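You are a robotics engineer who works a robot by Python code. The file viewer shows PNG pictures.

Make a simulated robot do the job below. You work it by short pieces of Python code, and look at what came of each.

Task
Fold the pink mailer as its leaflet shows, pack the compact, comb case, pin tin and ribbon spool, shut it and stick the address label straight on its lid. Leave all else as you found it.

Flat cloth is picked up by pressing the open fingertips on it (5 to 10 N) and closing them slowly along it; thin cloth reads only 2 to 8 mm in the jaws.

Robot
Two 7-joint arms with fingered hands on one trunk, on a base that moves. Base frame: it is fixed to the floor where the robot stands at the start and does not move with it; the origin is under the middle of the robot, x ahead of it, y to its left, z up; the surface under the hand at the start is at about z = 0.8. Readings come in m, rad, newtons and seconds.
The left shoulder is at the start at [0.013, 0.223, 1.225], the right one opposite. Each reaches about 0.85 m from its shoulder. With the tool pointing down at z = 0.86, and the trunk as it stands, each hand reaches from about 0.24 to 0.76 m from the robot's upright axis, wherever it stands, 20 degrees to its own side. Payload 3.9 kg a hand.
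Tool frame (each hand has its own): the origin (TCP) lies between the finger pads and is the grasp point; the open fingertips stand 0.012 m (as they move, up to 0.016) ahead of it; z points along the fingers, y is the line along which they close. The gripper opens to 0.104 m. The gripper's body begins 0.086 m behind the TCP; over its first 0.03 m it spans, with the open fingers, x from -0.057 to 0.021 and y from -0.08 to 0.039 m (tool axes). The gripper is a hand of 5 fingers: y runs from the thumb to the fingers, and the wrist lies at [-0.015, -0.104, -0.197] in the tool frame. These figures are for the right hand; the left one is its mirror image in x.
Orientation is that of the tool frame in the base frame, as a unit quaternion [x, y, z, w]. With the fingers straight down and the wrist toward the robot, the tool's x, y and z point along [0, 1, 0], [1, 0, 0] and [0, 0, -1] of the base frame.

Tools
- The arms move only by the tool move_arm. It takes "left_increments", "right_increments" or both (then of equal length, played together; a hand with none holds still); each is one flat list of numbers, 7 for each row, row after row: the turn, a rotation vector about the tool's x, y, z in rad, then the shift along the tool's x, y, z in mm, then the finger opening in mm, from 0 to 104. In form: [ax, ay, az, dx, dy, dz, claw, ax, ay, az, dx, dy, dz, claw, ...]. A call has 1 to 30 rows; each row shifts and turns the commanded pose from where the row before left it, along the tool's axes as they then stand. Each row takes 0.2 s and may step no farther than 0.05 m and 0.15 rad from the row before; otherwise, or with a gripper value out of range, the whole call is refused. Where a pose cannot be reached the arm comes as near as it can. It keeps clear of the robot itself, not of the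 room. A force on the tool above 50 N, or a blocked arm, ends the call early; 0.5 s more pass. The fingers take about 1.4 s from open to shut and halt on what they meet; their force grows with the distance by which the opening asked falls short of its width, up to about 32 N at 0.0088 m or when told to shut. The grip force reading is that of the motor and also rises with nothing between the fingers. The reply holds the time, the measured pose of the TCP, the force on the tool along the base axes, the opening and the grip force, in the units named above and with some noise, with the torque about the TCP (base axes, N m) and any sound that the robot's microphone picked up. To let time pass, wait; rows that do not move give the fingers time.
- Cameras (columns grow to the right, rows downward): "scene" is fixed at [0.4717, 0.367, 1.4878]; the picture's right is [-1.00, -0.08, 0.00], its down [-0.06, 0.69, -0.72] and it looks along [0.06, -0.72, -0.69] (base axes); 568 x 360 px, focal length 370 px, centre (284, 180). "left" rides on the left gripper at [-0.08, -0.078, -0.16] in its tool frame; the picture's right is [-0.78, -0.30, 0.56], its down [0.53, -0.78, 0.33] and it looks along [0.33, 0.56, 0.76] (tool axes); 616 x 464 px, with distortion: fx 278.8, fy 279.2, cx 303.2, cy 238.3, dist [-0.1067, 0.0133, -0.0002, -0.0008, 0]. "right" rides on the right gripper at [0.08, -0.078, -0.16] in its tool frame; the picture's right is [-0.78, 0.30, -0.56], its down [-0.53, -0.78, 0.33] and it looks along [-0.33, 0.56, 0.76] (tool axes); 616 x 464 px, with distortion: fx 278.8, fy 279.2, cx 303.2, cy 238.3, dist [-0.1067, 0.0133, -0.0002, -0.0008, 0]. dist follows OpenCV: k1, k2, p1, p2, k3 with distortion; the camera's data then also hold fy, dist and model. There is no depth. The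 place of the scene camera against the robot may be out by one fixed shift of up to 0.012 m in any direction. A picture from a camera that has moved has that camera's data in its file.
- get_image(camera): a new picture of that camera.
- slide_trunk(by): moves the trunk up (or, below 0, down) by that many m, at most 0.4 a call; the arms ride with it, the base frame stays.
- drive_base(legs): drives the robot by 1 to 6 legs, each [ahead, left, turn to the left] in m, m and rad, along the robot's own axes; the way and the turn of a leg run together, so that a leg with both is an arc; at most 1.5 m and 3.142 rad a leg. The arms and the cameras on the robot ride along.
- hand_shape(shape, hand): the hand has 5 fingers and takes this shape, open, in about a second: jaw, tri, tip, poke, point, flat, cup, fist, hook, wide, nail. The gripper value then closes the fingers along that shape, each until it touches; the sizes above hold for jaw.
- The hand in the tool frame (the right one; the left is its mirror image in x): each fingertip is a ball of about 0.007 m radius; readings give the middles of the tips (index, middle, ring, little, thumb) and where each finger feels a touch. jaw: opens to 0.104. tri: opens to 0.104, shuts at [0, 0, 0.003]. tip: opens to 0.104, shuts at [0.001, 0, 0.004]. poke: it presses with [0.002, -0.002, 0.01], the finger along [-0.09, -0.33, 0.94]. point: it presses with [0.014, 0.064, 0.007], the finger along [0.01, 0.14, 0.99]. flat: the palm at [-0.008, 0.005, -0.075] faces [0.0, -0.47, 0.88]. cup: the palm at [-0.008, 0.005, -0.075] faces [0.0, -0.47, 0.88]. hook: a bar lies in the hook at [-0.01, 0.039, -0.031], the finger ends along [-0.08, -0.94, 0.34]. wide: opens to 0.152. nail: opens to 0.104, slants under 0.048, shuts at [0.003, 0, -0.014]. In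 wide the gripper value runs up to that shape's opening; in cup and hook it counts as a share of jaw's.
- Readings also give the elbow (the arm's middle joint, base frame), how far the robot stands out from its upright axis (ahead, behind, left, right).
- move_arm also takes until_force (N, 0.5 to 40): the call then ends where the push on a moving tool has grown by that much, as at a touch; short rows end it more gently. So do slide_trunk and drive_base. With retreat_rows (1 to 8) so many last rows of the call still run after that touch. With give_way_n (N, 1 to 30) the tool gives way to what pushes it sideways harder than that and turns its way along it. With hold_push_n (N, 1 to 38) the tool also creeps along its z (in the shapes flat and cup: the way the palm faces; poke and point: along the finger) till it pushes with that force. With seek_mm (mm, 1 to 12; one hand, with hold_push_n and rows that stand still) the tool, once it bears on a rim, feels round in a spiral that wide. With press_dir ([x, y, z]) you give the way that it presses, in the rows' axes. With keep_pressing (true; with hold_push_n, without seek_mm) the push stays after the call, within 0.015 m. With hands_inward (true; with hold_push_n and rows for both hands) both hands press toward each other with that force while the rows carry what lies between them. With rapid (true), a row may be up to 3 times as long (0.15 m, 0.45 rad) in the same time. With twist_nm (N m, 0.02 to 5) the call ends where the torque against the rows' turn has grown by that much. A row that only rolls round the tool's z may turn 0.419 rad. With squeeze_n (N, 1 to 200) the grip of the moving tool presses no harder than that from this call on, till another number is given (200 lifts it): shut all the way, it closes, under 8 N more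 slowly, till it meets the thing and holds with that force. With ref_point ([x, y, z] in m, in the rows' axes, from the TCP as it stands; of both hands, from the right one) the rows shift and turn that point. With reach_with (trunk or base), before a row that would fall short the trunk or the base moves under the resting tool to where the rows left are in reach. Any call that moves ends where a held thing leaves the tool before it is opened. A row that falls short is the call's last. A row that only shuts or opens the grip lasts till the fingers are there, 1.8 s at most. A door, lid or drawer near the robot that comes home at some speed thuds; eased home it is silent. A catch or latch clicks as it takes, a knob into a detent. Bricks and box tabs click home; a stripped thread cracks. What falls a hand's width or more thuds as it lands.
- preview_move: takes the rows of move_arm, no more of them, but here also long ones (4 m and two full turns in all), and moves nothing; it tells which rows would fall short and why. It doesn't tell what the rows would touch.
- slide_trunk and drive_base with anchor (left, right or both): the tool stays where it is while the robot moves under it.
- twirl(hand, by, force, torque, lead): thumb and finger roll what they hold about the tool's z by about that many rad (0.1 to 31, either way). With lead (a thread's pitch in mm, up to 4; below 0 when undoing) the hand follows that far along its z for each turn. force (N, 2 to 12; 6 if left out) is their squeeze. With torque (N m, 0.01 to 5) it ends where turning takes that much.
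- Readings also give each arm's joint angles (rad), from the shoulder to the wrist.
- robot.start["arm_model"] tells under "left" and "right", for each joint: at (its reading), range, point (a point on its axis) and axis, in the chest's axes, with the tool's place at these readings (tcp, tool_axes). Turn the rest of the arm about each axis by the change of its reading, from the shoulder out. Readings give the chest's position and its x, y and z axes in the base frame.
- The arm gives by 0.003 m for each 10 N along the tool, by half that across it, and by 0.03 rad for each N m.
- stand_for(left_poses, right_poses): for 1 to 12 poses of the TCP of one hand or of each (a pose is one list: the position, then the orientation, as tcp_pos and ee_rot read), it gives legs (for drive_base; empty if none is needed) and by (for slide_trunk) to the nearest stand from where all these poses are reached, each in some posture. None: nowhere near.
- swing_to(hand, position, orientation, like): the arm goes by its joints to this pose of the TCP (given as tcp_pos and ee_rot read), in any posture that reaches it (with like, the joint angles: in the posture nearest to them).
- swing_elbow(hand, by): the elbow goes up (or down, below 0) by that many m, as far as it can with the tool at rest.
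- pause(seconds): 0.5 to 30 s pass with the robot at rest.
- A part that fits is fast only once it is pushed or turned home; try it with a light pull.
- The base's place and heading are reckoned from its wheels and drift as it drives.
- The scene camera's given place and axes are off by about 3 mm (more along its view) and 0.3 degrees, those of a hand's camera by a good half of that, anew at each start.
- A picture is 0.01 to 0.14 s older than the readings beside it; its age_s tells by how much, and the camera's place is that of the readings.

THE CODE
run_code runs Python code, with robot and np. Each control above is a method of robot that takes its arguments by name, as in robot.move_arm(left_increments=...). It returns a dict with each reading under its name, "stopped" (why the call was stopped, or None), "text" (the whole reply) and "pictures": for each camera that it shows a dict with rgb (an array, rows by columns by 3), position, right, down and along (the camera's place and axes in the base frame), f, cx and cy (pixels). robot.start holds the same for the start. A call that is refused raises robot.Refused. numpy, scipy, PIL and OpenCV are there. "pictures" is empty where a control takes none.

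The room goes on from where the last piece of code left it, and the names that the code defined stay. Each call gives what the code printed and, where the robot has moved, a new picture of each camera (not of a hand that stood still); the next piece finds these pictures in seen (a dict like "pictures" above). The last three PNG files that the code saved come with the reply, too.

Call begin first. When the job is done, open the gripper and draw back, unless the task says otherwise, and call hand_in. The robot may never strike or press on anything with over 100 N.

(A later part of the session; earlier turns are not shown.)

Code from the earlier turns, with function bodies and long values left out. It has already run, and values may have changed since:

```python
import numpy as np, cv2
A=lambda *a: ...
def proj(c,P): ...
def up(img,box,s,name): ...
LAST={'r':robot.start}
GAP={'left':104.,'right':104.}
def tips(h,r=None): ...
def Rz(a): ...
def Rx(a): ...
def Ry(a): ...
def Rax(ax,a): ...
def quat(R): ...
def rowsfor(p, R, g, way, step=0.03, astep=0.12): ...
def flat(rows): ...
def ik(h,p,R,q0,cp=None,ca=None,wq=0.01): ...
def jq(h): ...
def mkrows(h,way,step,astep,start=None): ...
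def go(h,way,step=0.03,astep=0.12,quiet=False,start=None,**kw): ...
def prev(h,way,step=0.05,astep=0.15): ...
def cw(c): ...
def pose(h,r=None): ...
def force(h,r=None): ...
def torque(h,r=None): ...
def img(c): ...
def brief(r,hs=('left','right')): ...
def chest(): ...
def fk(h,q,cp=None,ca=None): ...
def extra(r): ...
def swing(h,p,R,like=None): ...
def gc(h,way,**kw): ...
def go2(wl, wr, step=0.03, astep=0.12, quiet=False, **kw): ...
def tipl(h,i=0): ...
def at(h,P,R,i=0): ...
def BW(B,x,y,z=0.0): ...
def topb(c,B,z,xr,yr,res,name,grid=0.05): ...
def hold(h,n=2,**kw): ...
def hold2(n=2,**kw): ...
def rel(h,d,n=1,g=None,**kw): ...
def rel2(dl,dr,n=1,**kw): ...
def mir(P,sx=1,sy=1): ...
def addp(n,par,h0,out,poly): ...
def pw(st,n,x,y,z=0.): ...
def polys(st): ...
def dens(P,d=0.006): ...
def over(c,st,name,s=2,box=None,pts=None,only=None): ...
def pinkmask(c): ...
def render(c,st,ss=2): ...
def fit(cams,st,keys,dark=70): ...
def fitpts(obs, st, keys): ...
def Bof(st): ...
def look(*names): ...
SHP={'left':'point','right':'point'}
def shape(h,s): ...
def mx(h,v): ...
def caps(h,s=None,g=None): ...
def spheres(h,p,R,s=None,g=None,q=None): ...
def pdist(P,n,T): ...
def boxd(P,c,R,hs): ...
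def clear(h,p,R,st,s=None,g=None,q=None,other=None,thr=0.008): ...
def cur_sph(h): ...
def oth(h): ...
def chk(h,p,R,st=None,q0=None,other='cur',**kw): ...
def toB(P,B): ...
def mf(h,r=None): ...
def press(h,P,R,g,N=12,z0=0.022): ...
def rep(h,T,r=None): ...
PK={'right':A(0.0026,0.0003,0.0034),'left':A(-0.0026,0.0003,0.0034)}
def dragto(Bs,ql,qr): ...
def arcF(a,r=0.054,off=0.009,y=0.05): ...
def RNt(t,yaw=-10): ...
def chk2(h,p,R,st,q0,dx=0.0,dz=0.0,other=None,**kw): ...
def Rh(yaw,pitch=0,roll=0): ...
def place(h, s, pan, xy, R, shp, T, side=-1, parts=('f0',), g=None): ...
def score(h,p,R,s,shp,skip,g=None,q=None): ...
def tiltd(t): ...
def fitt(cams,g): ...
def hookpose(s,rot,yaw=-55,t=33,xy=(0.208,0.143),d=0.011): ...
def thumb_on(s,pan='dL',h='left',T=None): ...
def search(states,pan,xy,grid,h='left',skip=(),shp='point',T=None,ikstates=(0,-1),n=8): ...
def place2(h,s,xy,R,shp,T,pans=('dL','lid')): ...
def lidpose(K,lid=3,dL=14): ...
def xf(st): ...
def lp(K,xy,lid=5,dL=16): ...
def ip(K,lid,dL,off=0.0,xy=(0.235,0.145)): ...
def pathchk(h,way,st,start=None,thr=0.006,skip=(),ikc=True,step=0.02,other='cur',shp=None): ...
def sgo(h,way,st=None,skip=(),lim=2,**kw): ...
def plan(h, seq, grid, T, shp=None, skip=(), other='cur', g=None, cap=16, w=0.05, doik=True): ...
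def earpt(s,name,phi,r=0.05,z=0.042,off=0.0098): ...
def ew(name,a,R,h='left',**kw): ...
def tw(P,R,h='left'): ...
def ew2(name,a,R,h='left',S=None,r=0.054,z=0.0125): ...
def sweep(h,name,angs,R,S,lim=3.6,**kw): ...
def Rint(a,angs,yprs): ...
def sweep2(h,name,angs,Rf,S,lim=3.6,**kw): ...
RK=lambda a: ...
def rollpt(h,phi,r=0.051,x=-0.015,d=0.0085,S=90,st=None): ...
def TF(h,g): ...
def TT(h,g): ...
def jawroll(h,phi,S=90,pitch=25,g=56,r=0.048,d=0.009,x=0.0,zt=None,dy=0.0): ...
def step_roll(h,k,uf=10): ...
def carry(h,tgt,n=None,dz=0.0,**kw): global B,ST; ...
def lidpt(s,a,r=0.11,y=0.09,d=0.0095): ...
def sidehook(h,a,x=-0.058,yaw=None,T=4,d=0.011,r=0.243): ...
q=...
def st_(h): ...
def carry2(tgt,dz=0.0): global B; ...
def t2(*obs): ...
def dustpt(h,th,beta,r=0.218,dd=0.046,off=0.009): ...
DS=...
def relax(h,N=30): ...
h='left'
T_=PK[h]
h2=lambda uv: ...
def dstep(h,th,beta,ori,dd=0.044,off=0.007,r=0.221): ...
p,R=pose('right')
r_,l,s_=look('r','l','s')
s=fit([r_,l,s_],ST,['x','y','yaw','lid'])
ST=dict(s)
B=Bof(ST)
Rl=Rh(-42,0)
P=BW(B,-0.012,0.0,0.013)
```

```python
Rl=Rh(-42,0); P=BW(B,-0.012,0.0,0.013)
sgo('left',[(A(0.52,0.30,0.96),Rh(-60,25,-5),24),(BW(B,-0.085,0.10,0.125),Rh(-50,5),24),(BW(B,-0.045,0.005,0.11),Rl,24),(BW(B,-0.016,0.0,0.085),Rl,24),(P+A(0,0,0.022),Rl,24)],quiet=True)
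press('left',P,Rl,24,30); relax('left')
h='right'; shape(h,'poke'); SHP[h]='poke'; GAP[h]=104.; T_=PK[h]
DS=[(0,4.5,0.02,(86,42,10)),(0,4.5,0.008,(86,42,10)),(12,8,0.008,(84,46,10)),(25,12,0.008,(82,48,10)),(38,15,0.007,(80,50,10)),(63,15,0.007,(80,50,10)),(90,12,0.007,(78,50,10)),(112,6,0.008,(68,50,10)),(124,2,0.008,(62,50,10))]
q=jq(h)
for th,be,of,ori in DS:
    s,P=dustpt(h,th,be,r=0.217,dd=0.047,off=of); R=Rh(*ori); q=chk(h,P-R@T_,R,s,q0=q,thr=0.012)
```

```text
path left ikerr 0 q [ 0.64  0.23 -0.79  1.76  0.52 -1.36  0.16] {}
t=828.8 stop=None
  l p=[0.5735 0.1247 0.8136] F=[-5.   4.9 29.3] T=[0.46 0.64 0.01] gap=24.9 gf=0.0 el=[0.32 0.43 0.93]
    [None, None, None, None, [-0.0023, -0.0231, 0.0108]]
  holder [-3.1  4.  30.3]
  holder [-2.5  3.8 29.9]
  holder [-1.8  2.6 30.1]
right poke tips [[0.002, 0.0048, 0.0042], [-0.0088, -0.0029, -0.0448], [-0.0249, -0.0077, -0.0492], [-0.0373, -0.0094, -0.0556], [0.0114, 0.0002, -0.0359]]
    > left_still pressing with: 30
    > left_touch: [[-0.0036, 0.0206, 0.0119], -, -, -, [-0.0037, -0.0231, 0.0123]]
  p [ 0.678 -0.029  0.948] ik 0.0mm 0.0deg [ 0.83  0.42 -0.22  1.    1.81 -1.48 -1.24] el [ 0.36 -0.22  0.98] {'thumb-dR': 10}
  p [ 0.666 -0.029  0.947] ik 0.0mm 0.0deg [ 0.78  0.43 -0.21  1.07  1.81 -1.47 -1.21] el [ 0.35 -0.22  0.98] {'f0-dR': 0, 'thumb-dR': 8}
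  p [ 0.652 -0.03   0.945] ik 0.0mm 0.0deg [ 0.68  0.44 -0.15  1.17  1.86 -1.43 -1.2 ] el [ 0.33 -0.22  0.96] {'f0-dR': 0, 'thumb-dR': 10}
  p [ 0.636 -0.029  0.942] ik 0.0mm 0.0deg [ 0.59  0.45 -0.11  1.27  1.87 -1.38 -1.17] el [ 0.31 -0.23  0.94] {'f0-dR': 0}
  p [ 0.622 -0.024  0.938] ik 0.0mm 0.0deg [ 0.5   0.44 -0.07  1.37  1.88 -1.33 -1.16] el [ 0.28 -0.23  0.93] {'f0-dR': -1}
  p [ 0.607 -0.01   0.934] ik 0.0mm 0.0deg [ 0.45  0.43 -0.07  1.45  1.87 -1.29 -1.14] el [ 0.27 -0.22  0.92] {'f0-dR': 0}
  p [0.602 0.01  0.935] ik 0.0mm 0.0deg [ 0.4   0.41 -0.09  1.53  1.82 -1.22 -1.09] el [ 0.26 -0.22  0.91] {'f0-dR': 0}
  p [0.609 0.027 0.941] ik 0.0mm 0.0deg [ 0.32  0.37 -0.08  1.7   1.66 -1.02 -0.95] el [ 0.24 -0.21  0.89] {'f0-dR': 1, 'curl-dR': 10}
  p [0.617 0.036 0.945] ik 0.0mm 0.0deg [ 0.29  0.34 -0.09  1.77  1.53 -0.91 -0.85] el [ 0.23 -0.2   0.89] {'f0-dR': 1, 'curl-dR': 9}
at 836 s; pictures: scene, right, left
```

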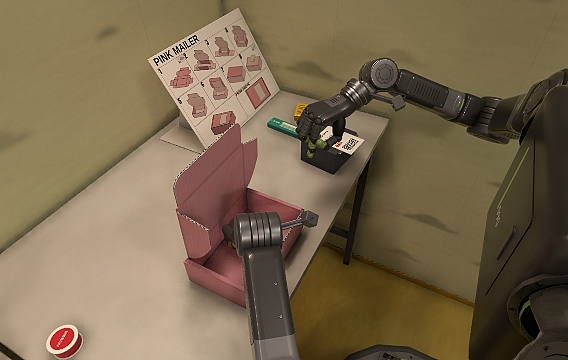

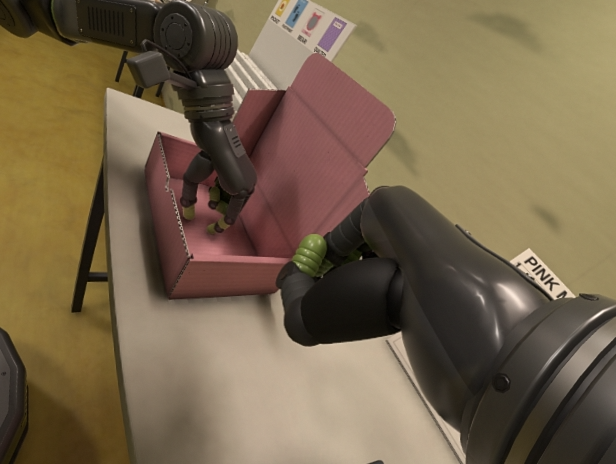

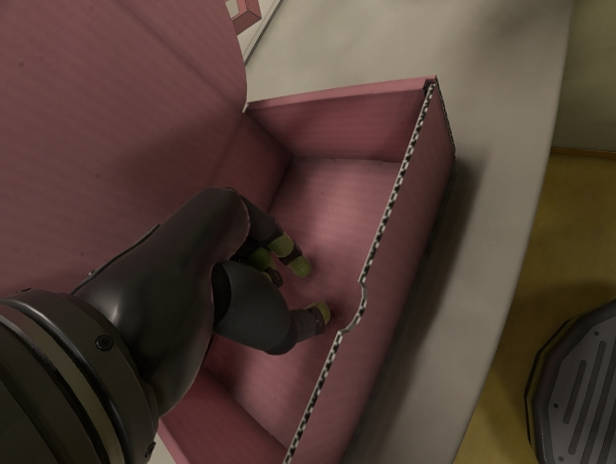

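```python
s,P=dustpt(h,0,4.5,r=0.217,dd=0.047,off=0.02); R=Rh(86,40,10)
sgo(h,[(A(0.58,-0.085,0.965),Rh(75,30,10),104),(P-R@T_+A(0,-0.045,0.005),R,104),(P-R@T_,R,104)])
print(clear(h,*pose(h),ST,q=jq(h),thr=0.05))
for th,be,of,ori in [(0,4.5,0.008,(86,40,10)),(12,9,0.008,(84,43,10)),(25,13,0.008,(82,45,10)),(38,16,0.007,(80,45,10)),(50,17,0.007,(80,45,10))]:
    s=dstep(h,th,be,ori,dd=0.046,off=of,r=0.217)
r_,l,s_=look('r','l','s')
over(r_,s,'b.png',2); over(l,s,'c.png',2); over(s_,s,'a.png',4,box=(150,100,350,330),only=('lid','dL','dR','tuck'))
```

```text
path right ikerr 0 q [ 0.85  0.46 -0.31  1.01  1.85 -1.44 -1.23] {}
t=837.9 stop=None
  r p=[ 0.6793 -0.027   0.9457] F=[ 0.3 -1.2  0.7] T=[0.04 0.02 0.01] gap=0.0 gf=0.1 el=[ 0.36 -0.23  0.99]
    err mm [ 0.9  2.3 -2.3] deg 0.1 q [ 0.84  0.46 -0.31  1.03  1.86 -1.43 -1.22]
    > left_still pressing with: 30
    > left_touch: [[-0.0024, 0.0201, 0.0123], -, -, -, [-0.0044, -0.023, 0.0109]]
{'f0-lid': 41, 'f0-dR': 11, 'curl-dR': 23, 'palm-dR': 28, 'thumb-dR': 7, 'thenar-dR': 31}
0 {} [  80.4 -148.9  141.7] F [-0.  -0.4 -0.1] None
12 {} [  63.5 -154.9  143. ] F [0.8 0.6 0.5] [(0, [0.0078, -0.0009, 0.0043])]
25 {} [  47.1 -149.   137.1] F [ 1.8 -1.1  0.1] [(0, [0.0066, 0.0008, 0.0048])]
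38 {} [  33.4 -145.6  135. ] F [ 2.5 -0.5  1.2] [(0, [0.0078, -0.0104, 0.005])]
50 {} [  25.4 -139.7  129.9] F [ 2.3 -1.8  1.6] [(0, [0.0056, -0.0053, 0.0077])]
at 849 s; pictures: scene, right, b.png, c.png, a.png
```

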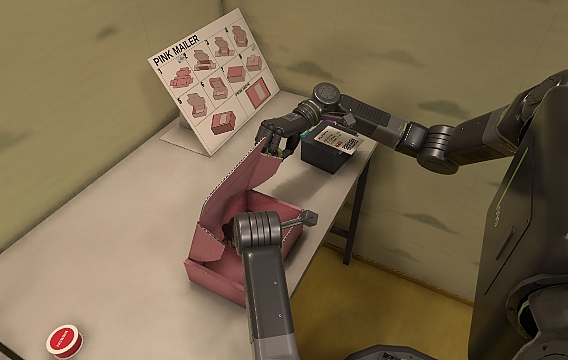

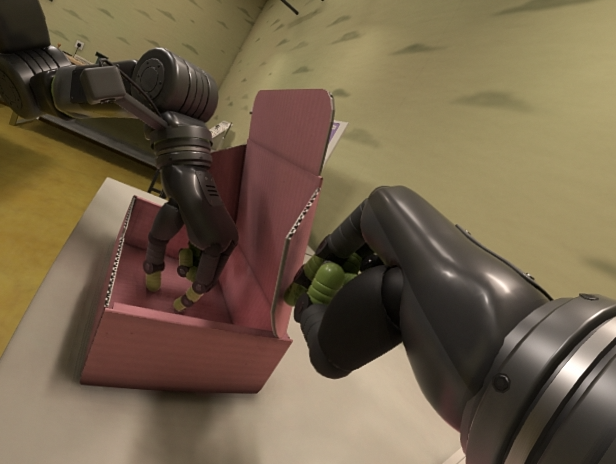

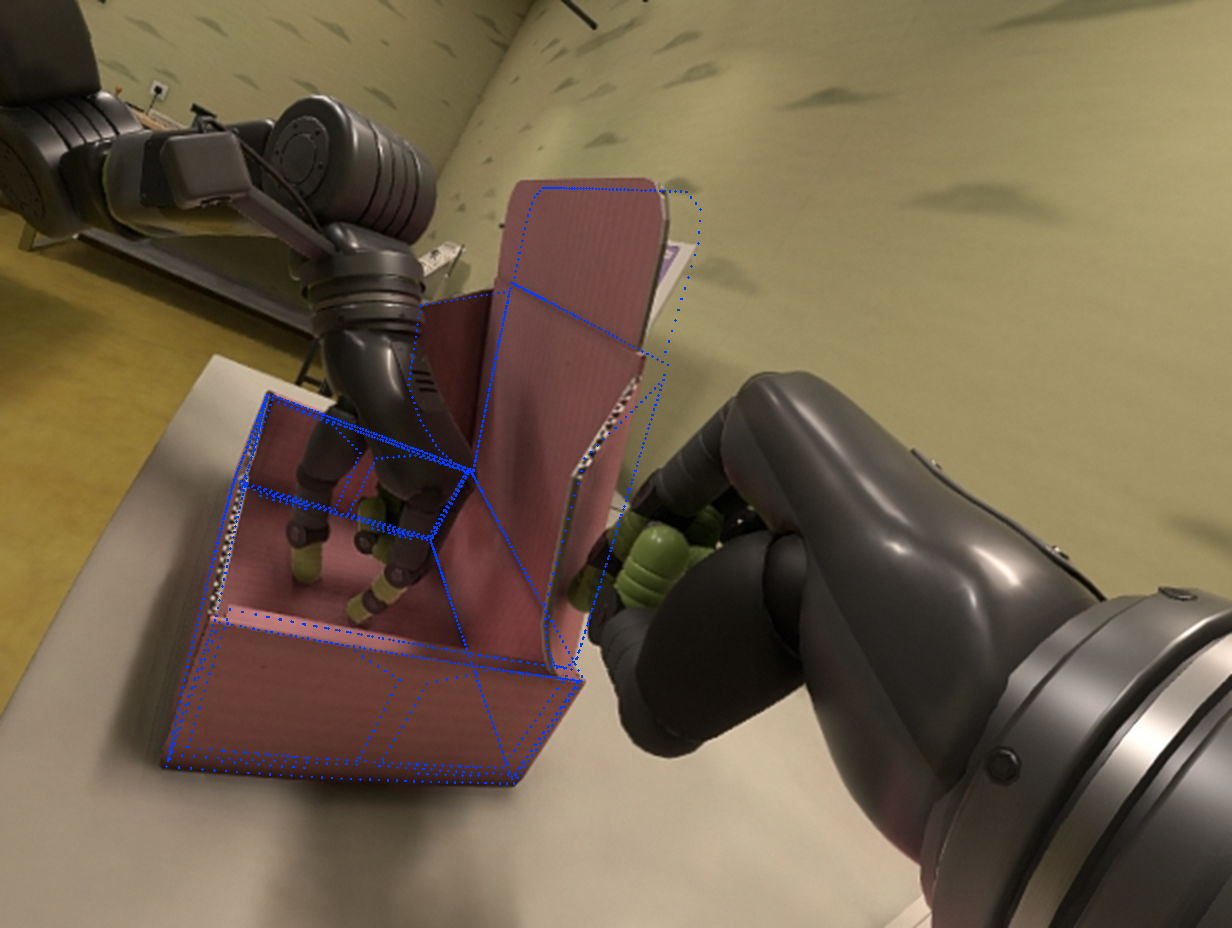

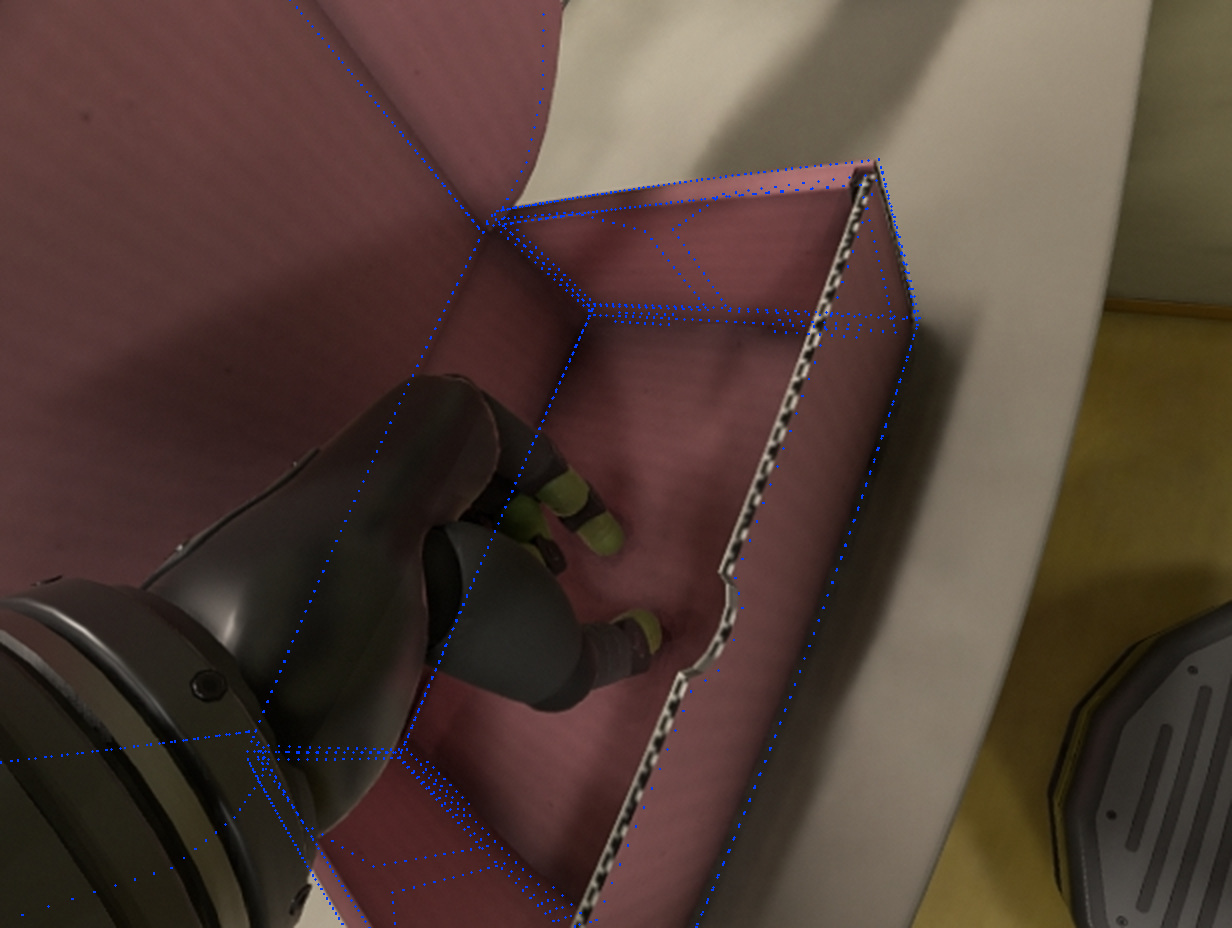

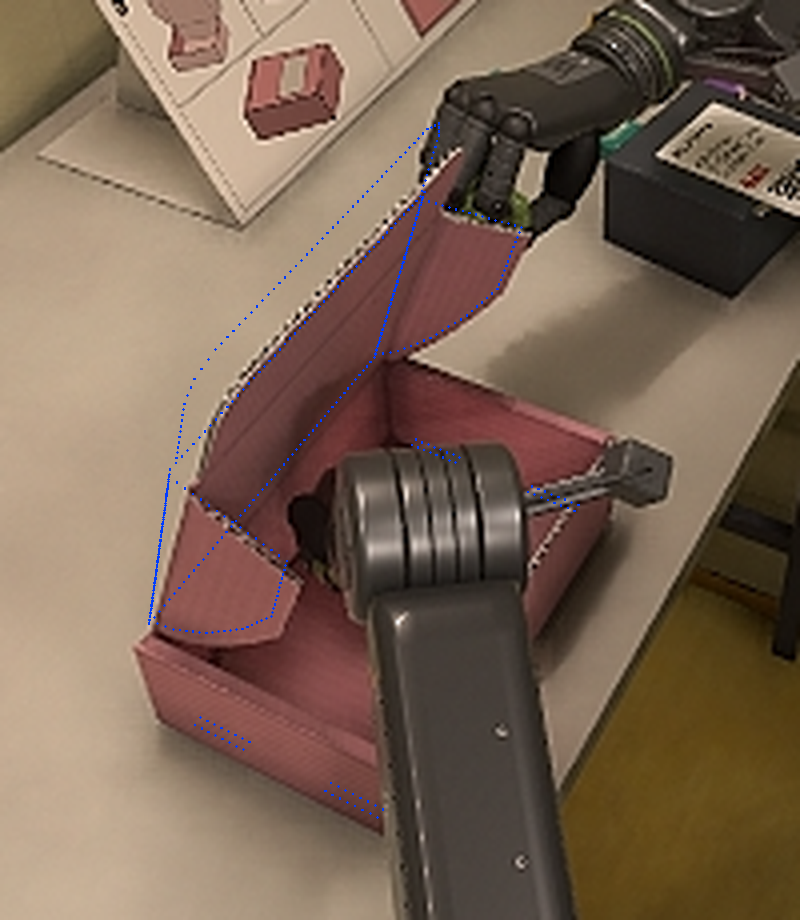

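```python
def fstep(h,P,ori,T=None,step=0.004,uf=9):
    T=PK[h] if T is None else T; R=Rh(*ori); go(h,[(BW(B,*P)-R@T,R,GAP[h])],step=step,quiet=True,until_force=uf); stp=LAST['r']['stopped']; hold(h,2); print(stp,end=' '); rep(h,T); return stp
for P in ((0.022,-0.132,0.132),(0.019,-0.124,0.134),(0.018,-0.116,0.136),(0.020,-0.109,0.138)):
    if fstep(h,P,(78,45,10)): break
r_,l,s_=look('r','l','s')
s=fit([r_,s_],dict(ST,K=89,lid=15,dR=90),['lid','dR']); print(s['lid'],s['dR'])
over(r_,s,'b.png',2); over(l,s,'c.png',2); over(s_,s,'a.png',4,box=(150,100,350,330),only=('lid','dL','dR','tuck'))
```

```text
None [  21.6 -130.8  130.8] F [ 1.6 -1.8  0.2] [(0, [0.0077, -0.0065, 0.0083])]
None [  19.4 -124.5  135.5] F [ 1.1 -1.6  0.7] [(0, [0.0061, -0.0058, 0.0074])]
None [  16.5 -117.6  135.8] F [ 0.8 -1.8  0.2] [(0, [0.007, -0.007, 0.0075])]
None [  19.  -108.6  137.6] F [-0.2 -2.3 -0.1] [(0, [0.0067, -0.0039, 0.006])]
11.3177 89.2147
at 856 s; pictures: scene, right, b.png, c.png, a.png
```

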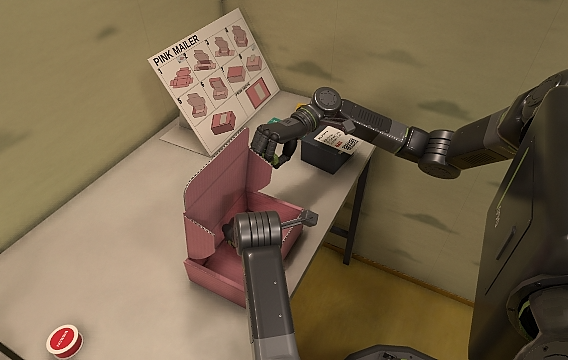

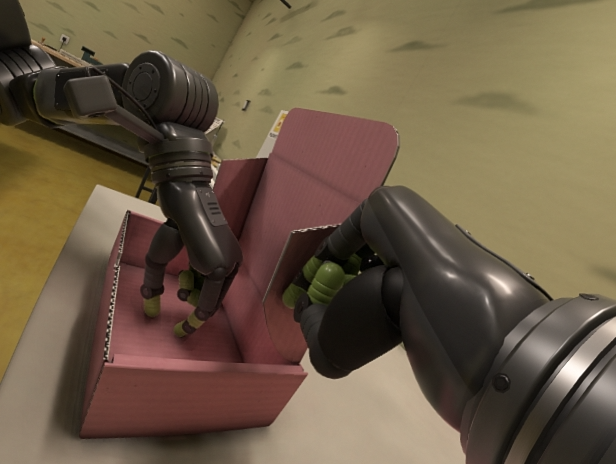

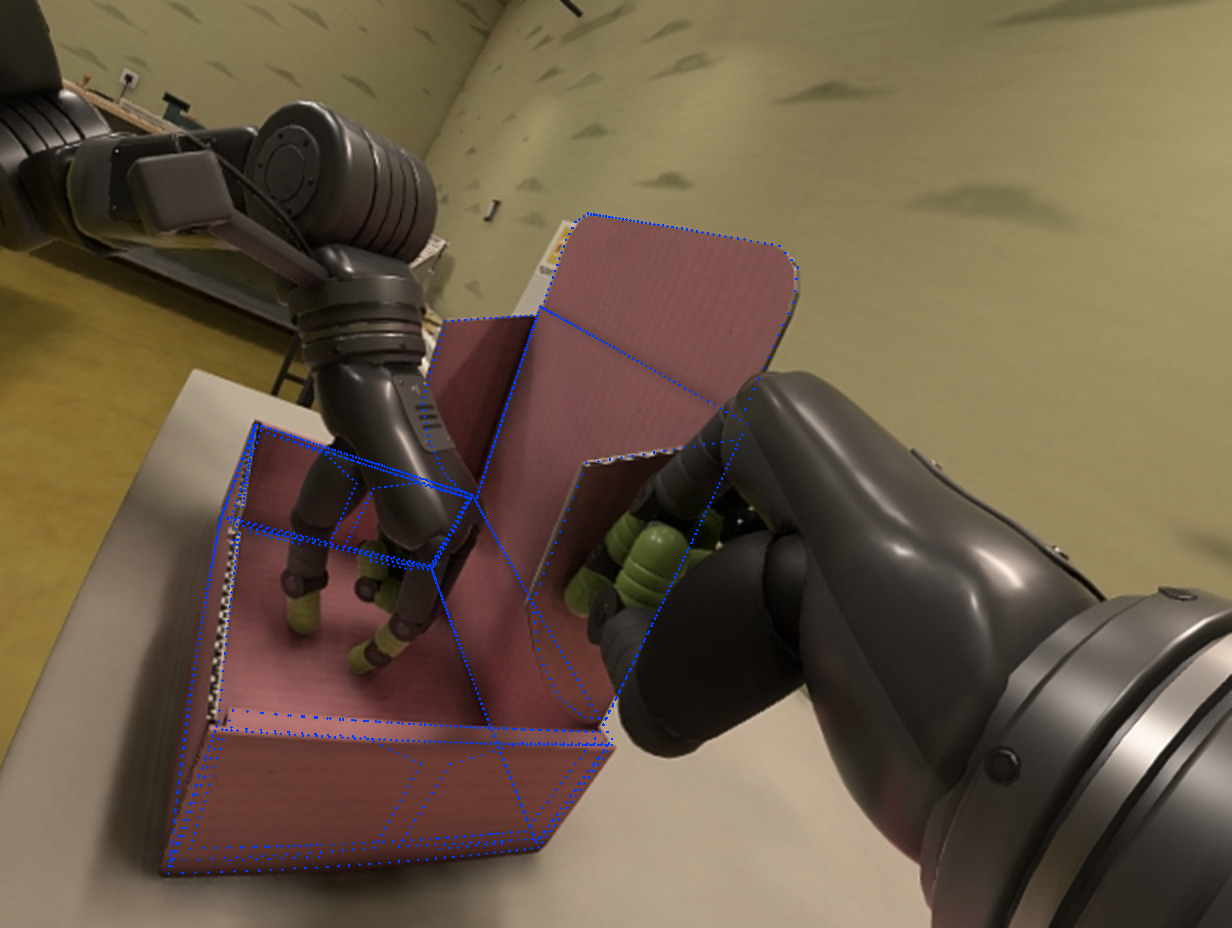

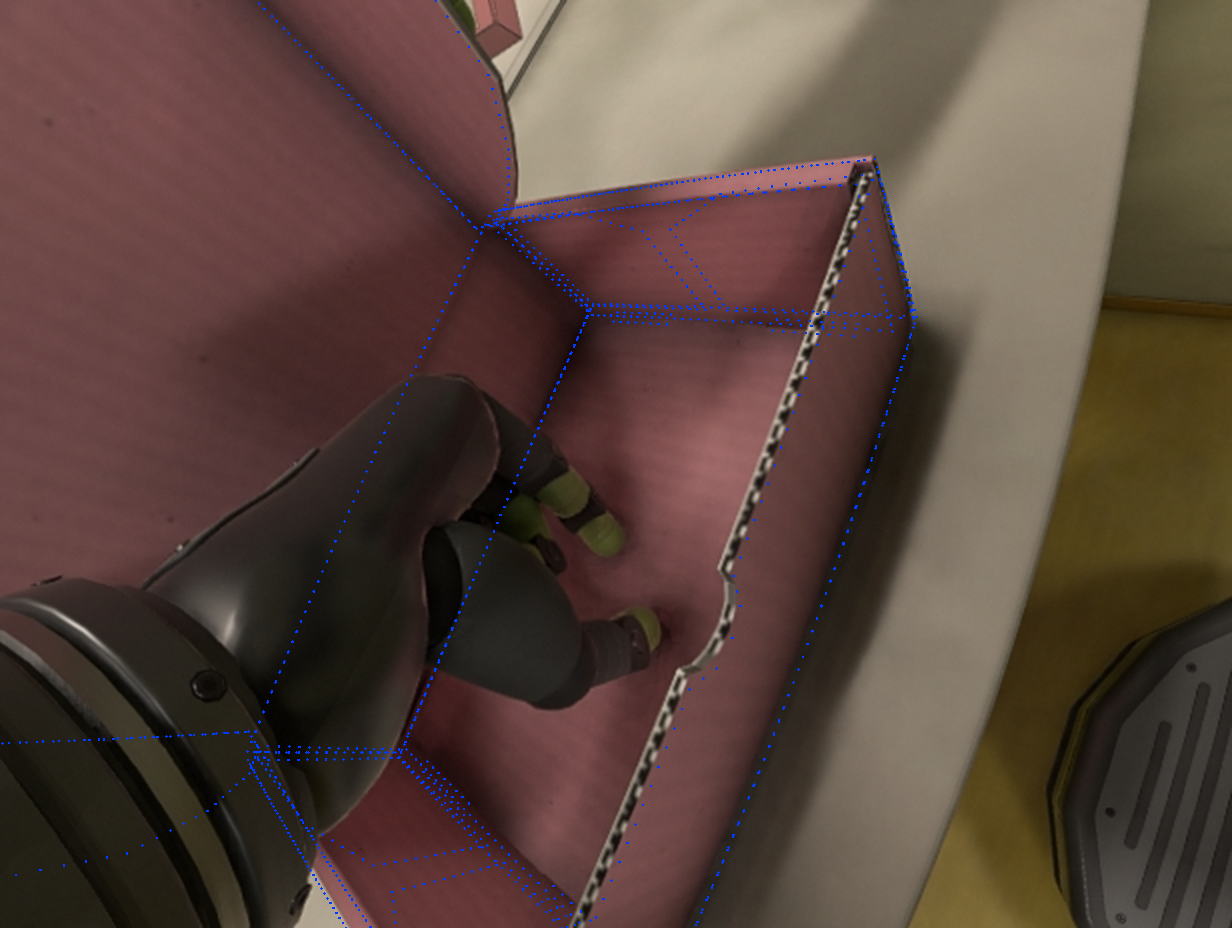

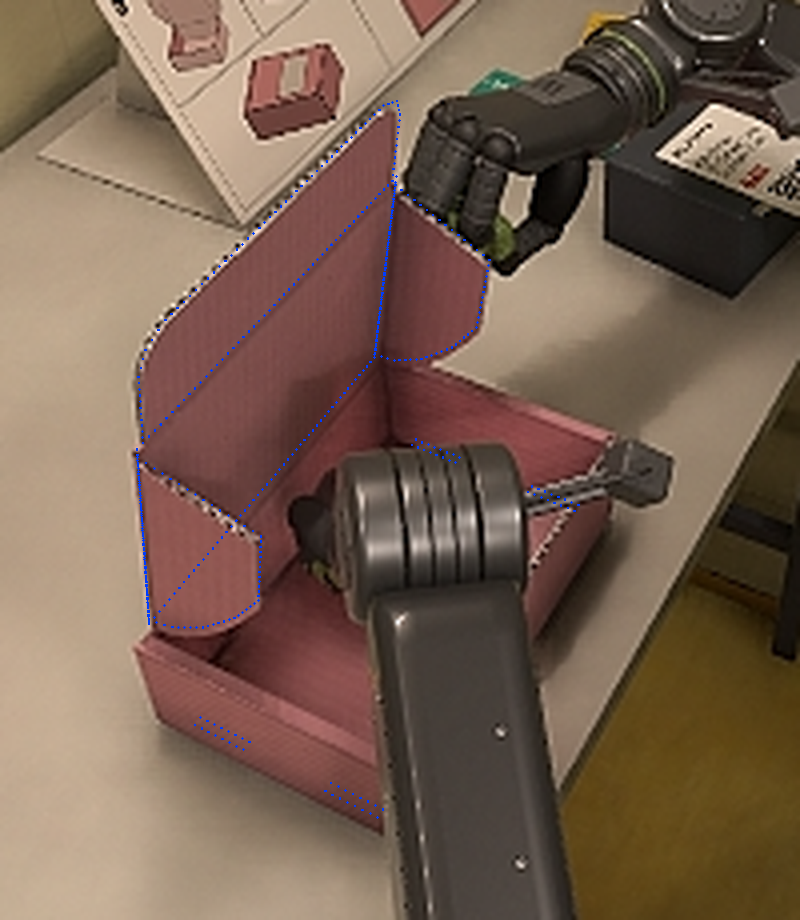

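```python
for P,yw in (((0.022,-0.101,0.14),75),((0.026,-0.094,0.142),70),((0.031,-0.088,0.144),66),((0.034,-0.0855,0.145),62)):
    if fstep(h,P,(yw,47,10)): break
r_,s_=look('r','s'); s=fit([r_,s_],dict(ST,K=87,lid=4,dR=122),['lid','dR']); print(s['lid'],s['dR']); over(r_,s,'a.png',2)
p,R=pose(h)
go(h,[(p+A(-0.010,-0.02,0),R,104),(p+A(-0.02,-0.06,0.005),R,104),(p+A(-0.035,-0.09,0.03),Rh(65,35,10),104)],step=0.008,quiet=True)
r_,l,s_=look('r','l','s')
s=fit([r_,s_],dict(s,dR=92,lid=7,K=87),['lid','dR']); print(s['lid'],s['dR'])
up(s_,(230,120,290,205),10,'b.png'); over(r_,s,'c.png',2)
for th in (80,90,100):
    t=dict(s,dR=th); Pp=[pw(t,'dR',0.284,-0.105),pw(t,'dR',0.264,-0.164),pw(t,'dR',0.210,-0.164)]
    print(th,((proj(s_,Pp)+0.5-A(230,120))*10).round(0).tolist(),((proj(r_,Pp)+0.5)*2).round(0).tolist())
```

```text
None [  23.1 -102.3  139.4] F [ 0.1 -4.3 -1. ] [(0, [0.0055, -0.0003, 0.0104]), (1, [-0.0102, 0.0379, -0.0242])]
None [ 26.7 -93.3 141.8] F [-0.8 -3.3  0.7] [(0, [0.0054, 0.0031, 0.0113]), (1, [-0.0108, 0.0379, -0.024])]
None [ 30.6 -87.7 144.9] F [-0.6 -3.8 -0.6] [(1, [-0.0125, 0.0383, -0.0236])]
None [ 34.  -84.3 144.3] F [-1.3 -1.5  0.7] [(0, [0.005, 0.0022, 0.0111]), (1, [-0.0103, 0.0376, -0.0232])]
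3.7344 127.6328
8.2818 97.7824
80 [[128.0, 236.0], [390.0, 381.0], [378.0, 561.0]] [[642.0, 425.0], [540.0, 459.0], [491.0, 552.0]]
90 [[128.0, 236.0], [370.0, 411.0], [358.0, 591.0]] [[642.0, 425.0], [528.0, 445.0], [480.0, 536.0]]
100 [[128.0, 236.0], [342.0, 438.0], [331.0, 619.0]] [[642.0, 425.0], [520.0, 431.0], [474.0, 522.0]]
at 868 s; pictures: scene, right, a.png, b.png, c.png
```

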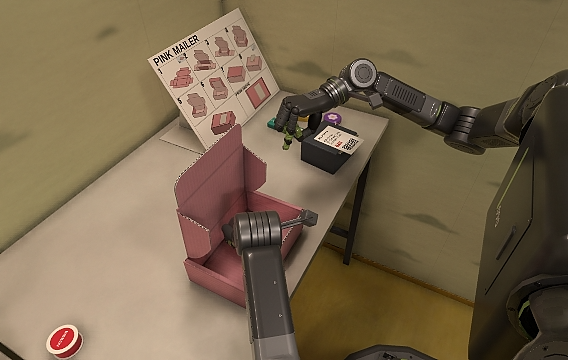

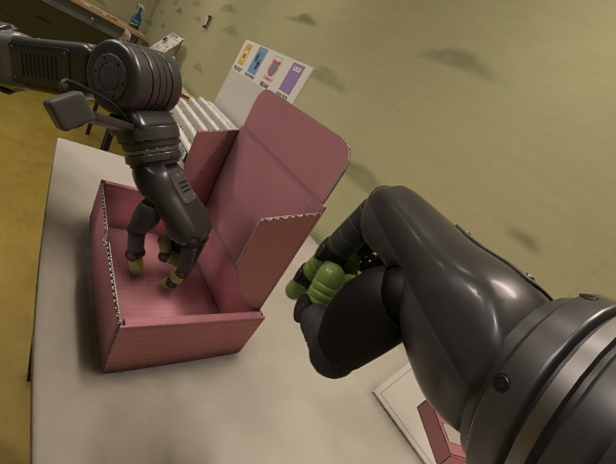

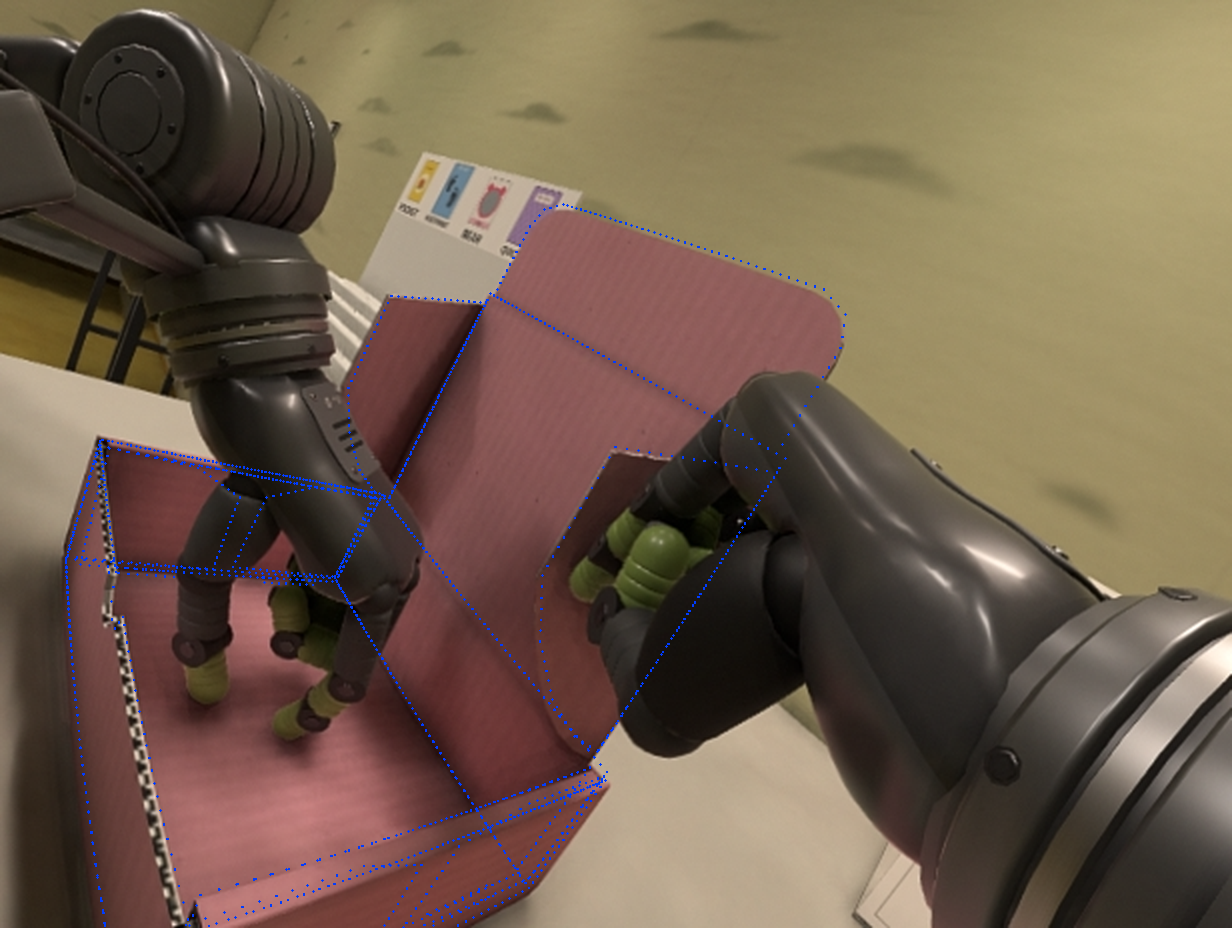

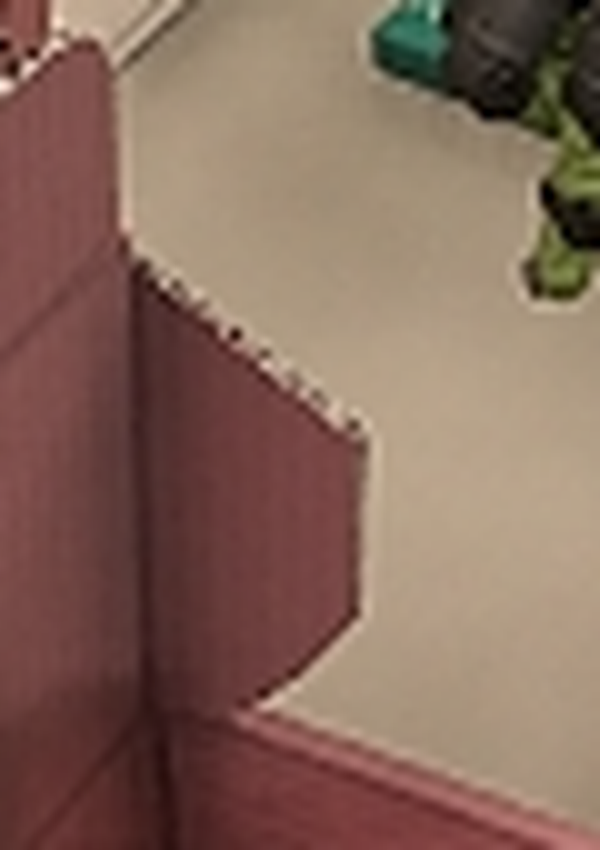

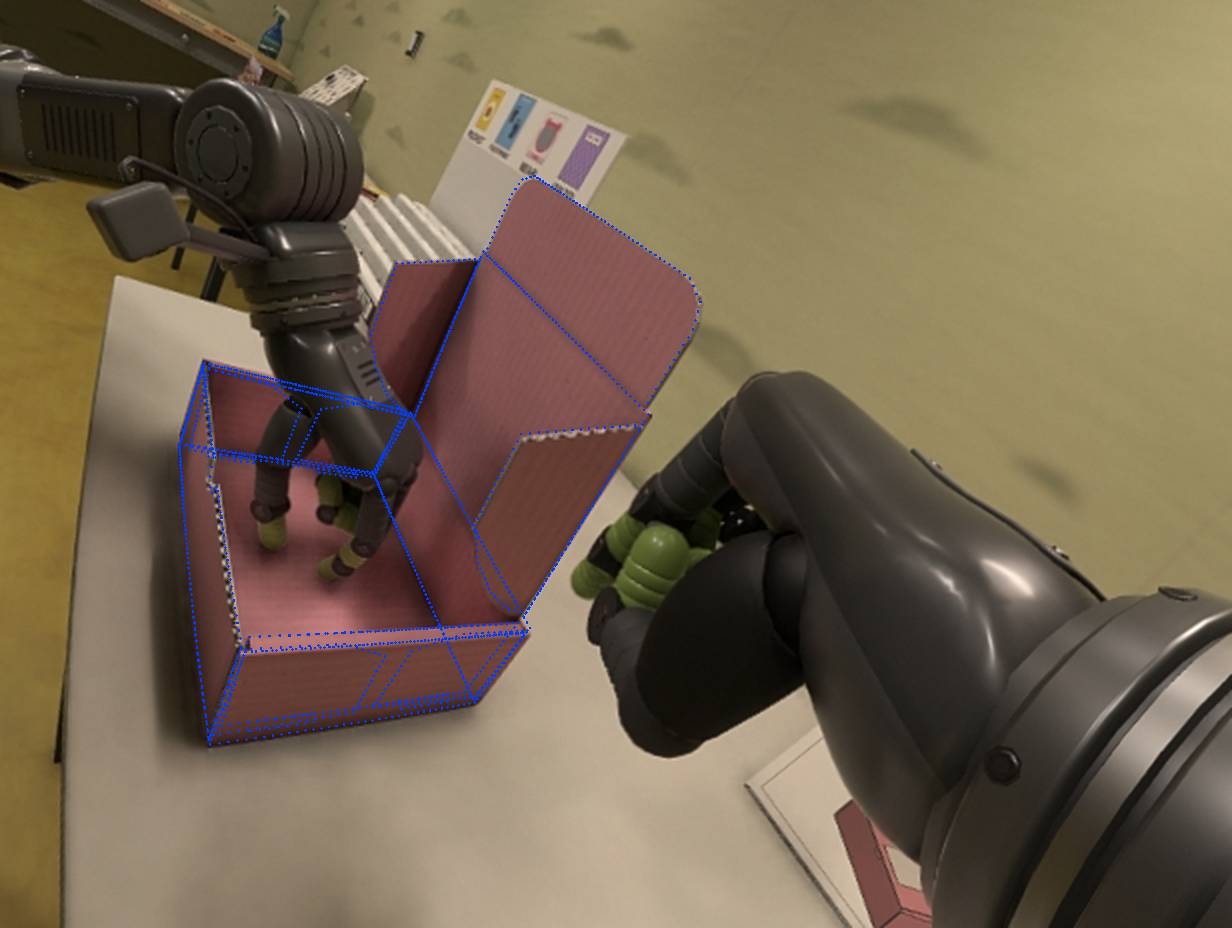

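```python
ST.update(dR=95,K=87,lid=8.3)
def tuckst(be,th):
    s=dict(ST); s['K']=float(np.clip(87+be*0.15,85,89)); s['lid']=be+90-s['K']; s['tuck']=th; return s
def tuckpose(be,th,pitch,gam,y=-0.055,r=0.049):
    s=tuckst(be,th); R=Rh(ST['yaw'],pitch)@Ry(gam)
    return (pw(s,'tuck',0.29+r,y,0)-R@A(0,0,0.003),R),s
TS=[(5,0,25),(2,12,36),(-2,28,44),(-6,45,50),(-10,62,55),(-13,80,60),(-15,96,66)]
o=cur_sph('left')
for gam in (25,40):
    q=jq('right')
    for be,th,pt in TS:
        (p,R),s=tuckpose(be,th,pt,gam); q=chk('right',p,R,s,q0=q,other=o,s='tri',g=3,thr=0.012)
```

```text
p [0.645 0.069 1.068] ik 0.2mm 0.0deg [ 0.71  0.27 -0.4   2.08  0.35 -1.41  0.73] el [ 0.35 -0.17  0.95] {'f0-tuck': -1, 'curl-tuck': 10, 'thumb-tuck': -1, 'f1-tuck': 2}
  p [0.645 0.069 1.067] ik 0.0mm 0.0deg [ 0.59  0.3  -0.42  2.14  0.22 -1.19  0.71] el [ 0.31 -0.18  0.92] {'f0-tuck': -2, 'curl-tuck': 10, 'thumb-tuck': -1, 'f1-tuck': 2}
  p [0.646 0.069 1.063] ik 0.0mm 0.0deg [ 0.5   0.31 -0.43  2.16  0.12 -0.99  0.69] el [ 0.29 -0.18  0.91] {'f0-tuck': -1, 'curl-tuck': 10, 'thumb-tuck': -1, 'f1-tuck': 2}
  p [0.648 0.069 1.056] ik 0.0mm 0.0deg [ 0.42  0.31 -0.43  2.14  0.03 -0.82  0.68] el [ 0.27 -0.18  0.9 ] {'f0-tuck': 0, 'curl-tuck': 9, 'thumb-tuck': 0, 'f1-tuck': 1}
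  p [0.651 0.069 1.047] ik 0.0mm 0.0deg [ 0.35  0.29 -0.42  2.11 -0.05 -0.66  0.67] el [ 0.25 -0.18  0.89] {'f0-tuck': 0, 'curl-tuck': 9, 'thumb-tuck': 0, 'f1-tuck': 1}
  p [0.652 0.069 1.034] ik 0.0mm 0.0deg [ 0.28  0.27 -0.4   2.06 -0.13 -0.48  0.66] el [ 0.23 -0.17  0.88] {'f0-tuck': 1, 'curl-tuck': 9, 'thumb-tuck': -1, 'f1-tuck': 0}
  p [0.654 0.069 1.021] ik 0.0mm 0.0deg [ 0.22  0.22 -0.36  1.99 -0.2  -0.27  0.64] el [ 0.21 -0.15  0.87] {'f0-tuck': 1, 'curl-tuck': 10, 'thumb-tuck': -1, 'f1-tuck': -1, 'cam-other': -4}
  p [0.645 0.069 1.068] ik 0.0mm 0.0deg [ 0.57  0.14 -0.15  2.05  0.56 -1.28  0.54] el [ 0.31 -0.13  0.91] {'f0-tuck': -2, 'curl-tuck': 1, 'thumb-tuck': -1, 'f1-tuck': 2}
  p [0.646 0.069 1.067] ik 0.0mm 0.0deg [ 0.47  0.15 -0.16  2.08  0.55 -1.05  0.42] el [ 0.28 -0.13  0.9 ] {'f0-tuck': -2, 'curl-tuck': 2, 'thumb-tuck': -1, 'f1-tuck': 2}
  p [0.647 0.069 1.063] ik 0.0mm 0.0deg [ 0.39  0.17 -0.17  2.08  0.57 -0.85  0.31] el [ 0.26 -0.14  0.89] {'f0-tuck': -2, 'curl-tuck': 1, 'thumb-tuck': -1, 'f1-tuck': 2}
  p [0.648 0.069 1.056] ik 0.0mm 0.0deg [ 0.34  0.2  -0.2   2.05  0.61 -0.67  0.22] el [ 0.25 -0.15  0.88] {'f0-tuck': -1, 'curl-tuck': 1, 'thumb-tuck': -1, 'f1-tuck': 2}
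  p [0.651 0.069 1.047] ik 0.0mm 0.0deg [ 0.31  0.25 -0.24  2.01  0.66 -0.5   0.15] el [ 0.24 -0.16  0.88] {'f0-tuck': 0, 'curl-tuck': 1, 'thumb-tuck': 0, 'f1-tuck': 1}
  p [0.652 0.069 1.034] ik 0.0mm 0.0deg [ 0.29  0.32 -0.31  1.95  0.72 -0.29  0.09] el [ 0.23 -0.19  0.88] {'f0-tuck': 1, 'curl-tuck': 2, 'thumb-tuck': -1, 'f1-tuck': 0}
  p [0.654 0.069 1.021] ik 0.0mm 0.0deg [ 0.31  0.42 -0.43  1.88  0.73 -0.04  0.08] el [ 0.23 -0.22  0.9 ] {'f0-tuck': 2, 'curl-tuck': 2, 'thumb-tuck': -1, 'f1-tuck': -1}
at 868 s; pictures: none, as the robot has not moved
```

```python
h='right'; shape(h,'tri'); SHP[h]='tri'
(p0,R0),s=tuckpose(5,0,17,30)
sgo(h,[(A(0.58,-0.08,1.06),Rh(35,25,0),40),(A(0.62,-0.02,1.12),R0,40),(p0+A(-0.004,0,0.045),R0,40),(p0,R0,40)])
r_,l,s_=look('r','l','s')
over(r_,s,'a.png',2,pts=tips(h)); over(s_,s,'b.png',4,box=(150,60,350,290),only=('lid','dL','dR','tuck'))
Tx=xf(s); Rp,tp=Tx['tuck']; print((tips(h)-tp)@Rp)
```

```text
right tri tips [[0.0075, 0.0553, 0.0042], [-0.009, 0.052, 0.0045], [-0.0254, -0.0079, -0.054], [-0.0367, -0.0092, -0.0608], [-0.0001, -0.0549, 0.0019]]
    > left_still pressing with: 30
    > left_touch: [[-0.0037, 0.0209, 0.0131], -, -, -, [-0.0039, -0.0228, 0.0117]]
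   path right ikerr 0 q [ 0.84  0.44 -0.52  2.01  0.6  -1.37  0.94] {}
t=874.6 stop=None
  r p=[0.6447 0.0713 1.0679] F=[ 0.1  0.5 -0.2] T=[-0.02  0.    0.  ] gap=41.0 gf=0.1 el=[ 0.37 -0.22  0.99]
    err mm [-0.8  2.2 -0.3] deg 0.3 q [ 0.87  0.46 -0.56  2.02  0.6  -1.37  0.98]
    > left_still pressing with: 30
    > left_touch: [[-0.0021, 0.0211, 0.0135], -, -, -, [-0.004, -0.0232, 0.012]]
[[ 0.3474 -0.0451 -0.0248]
 [ 0.3398 -0.0605 -0.0264]
 [ 0.3733 -0.1032  0.0162]
 [ 0.3746 -0.117   0.0158]
 [ 0.3331 -0.0528  0.0281]]
at 875 s; pictures: scene, right, left, a.png, b.png
```

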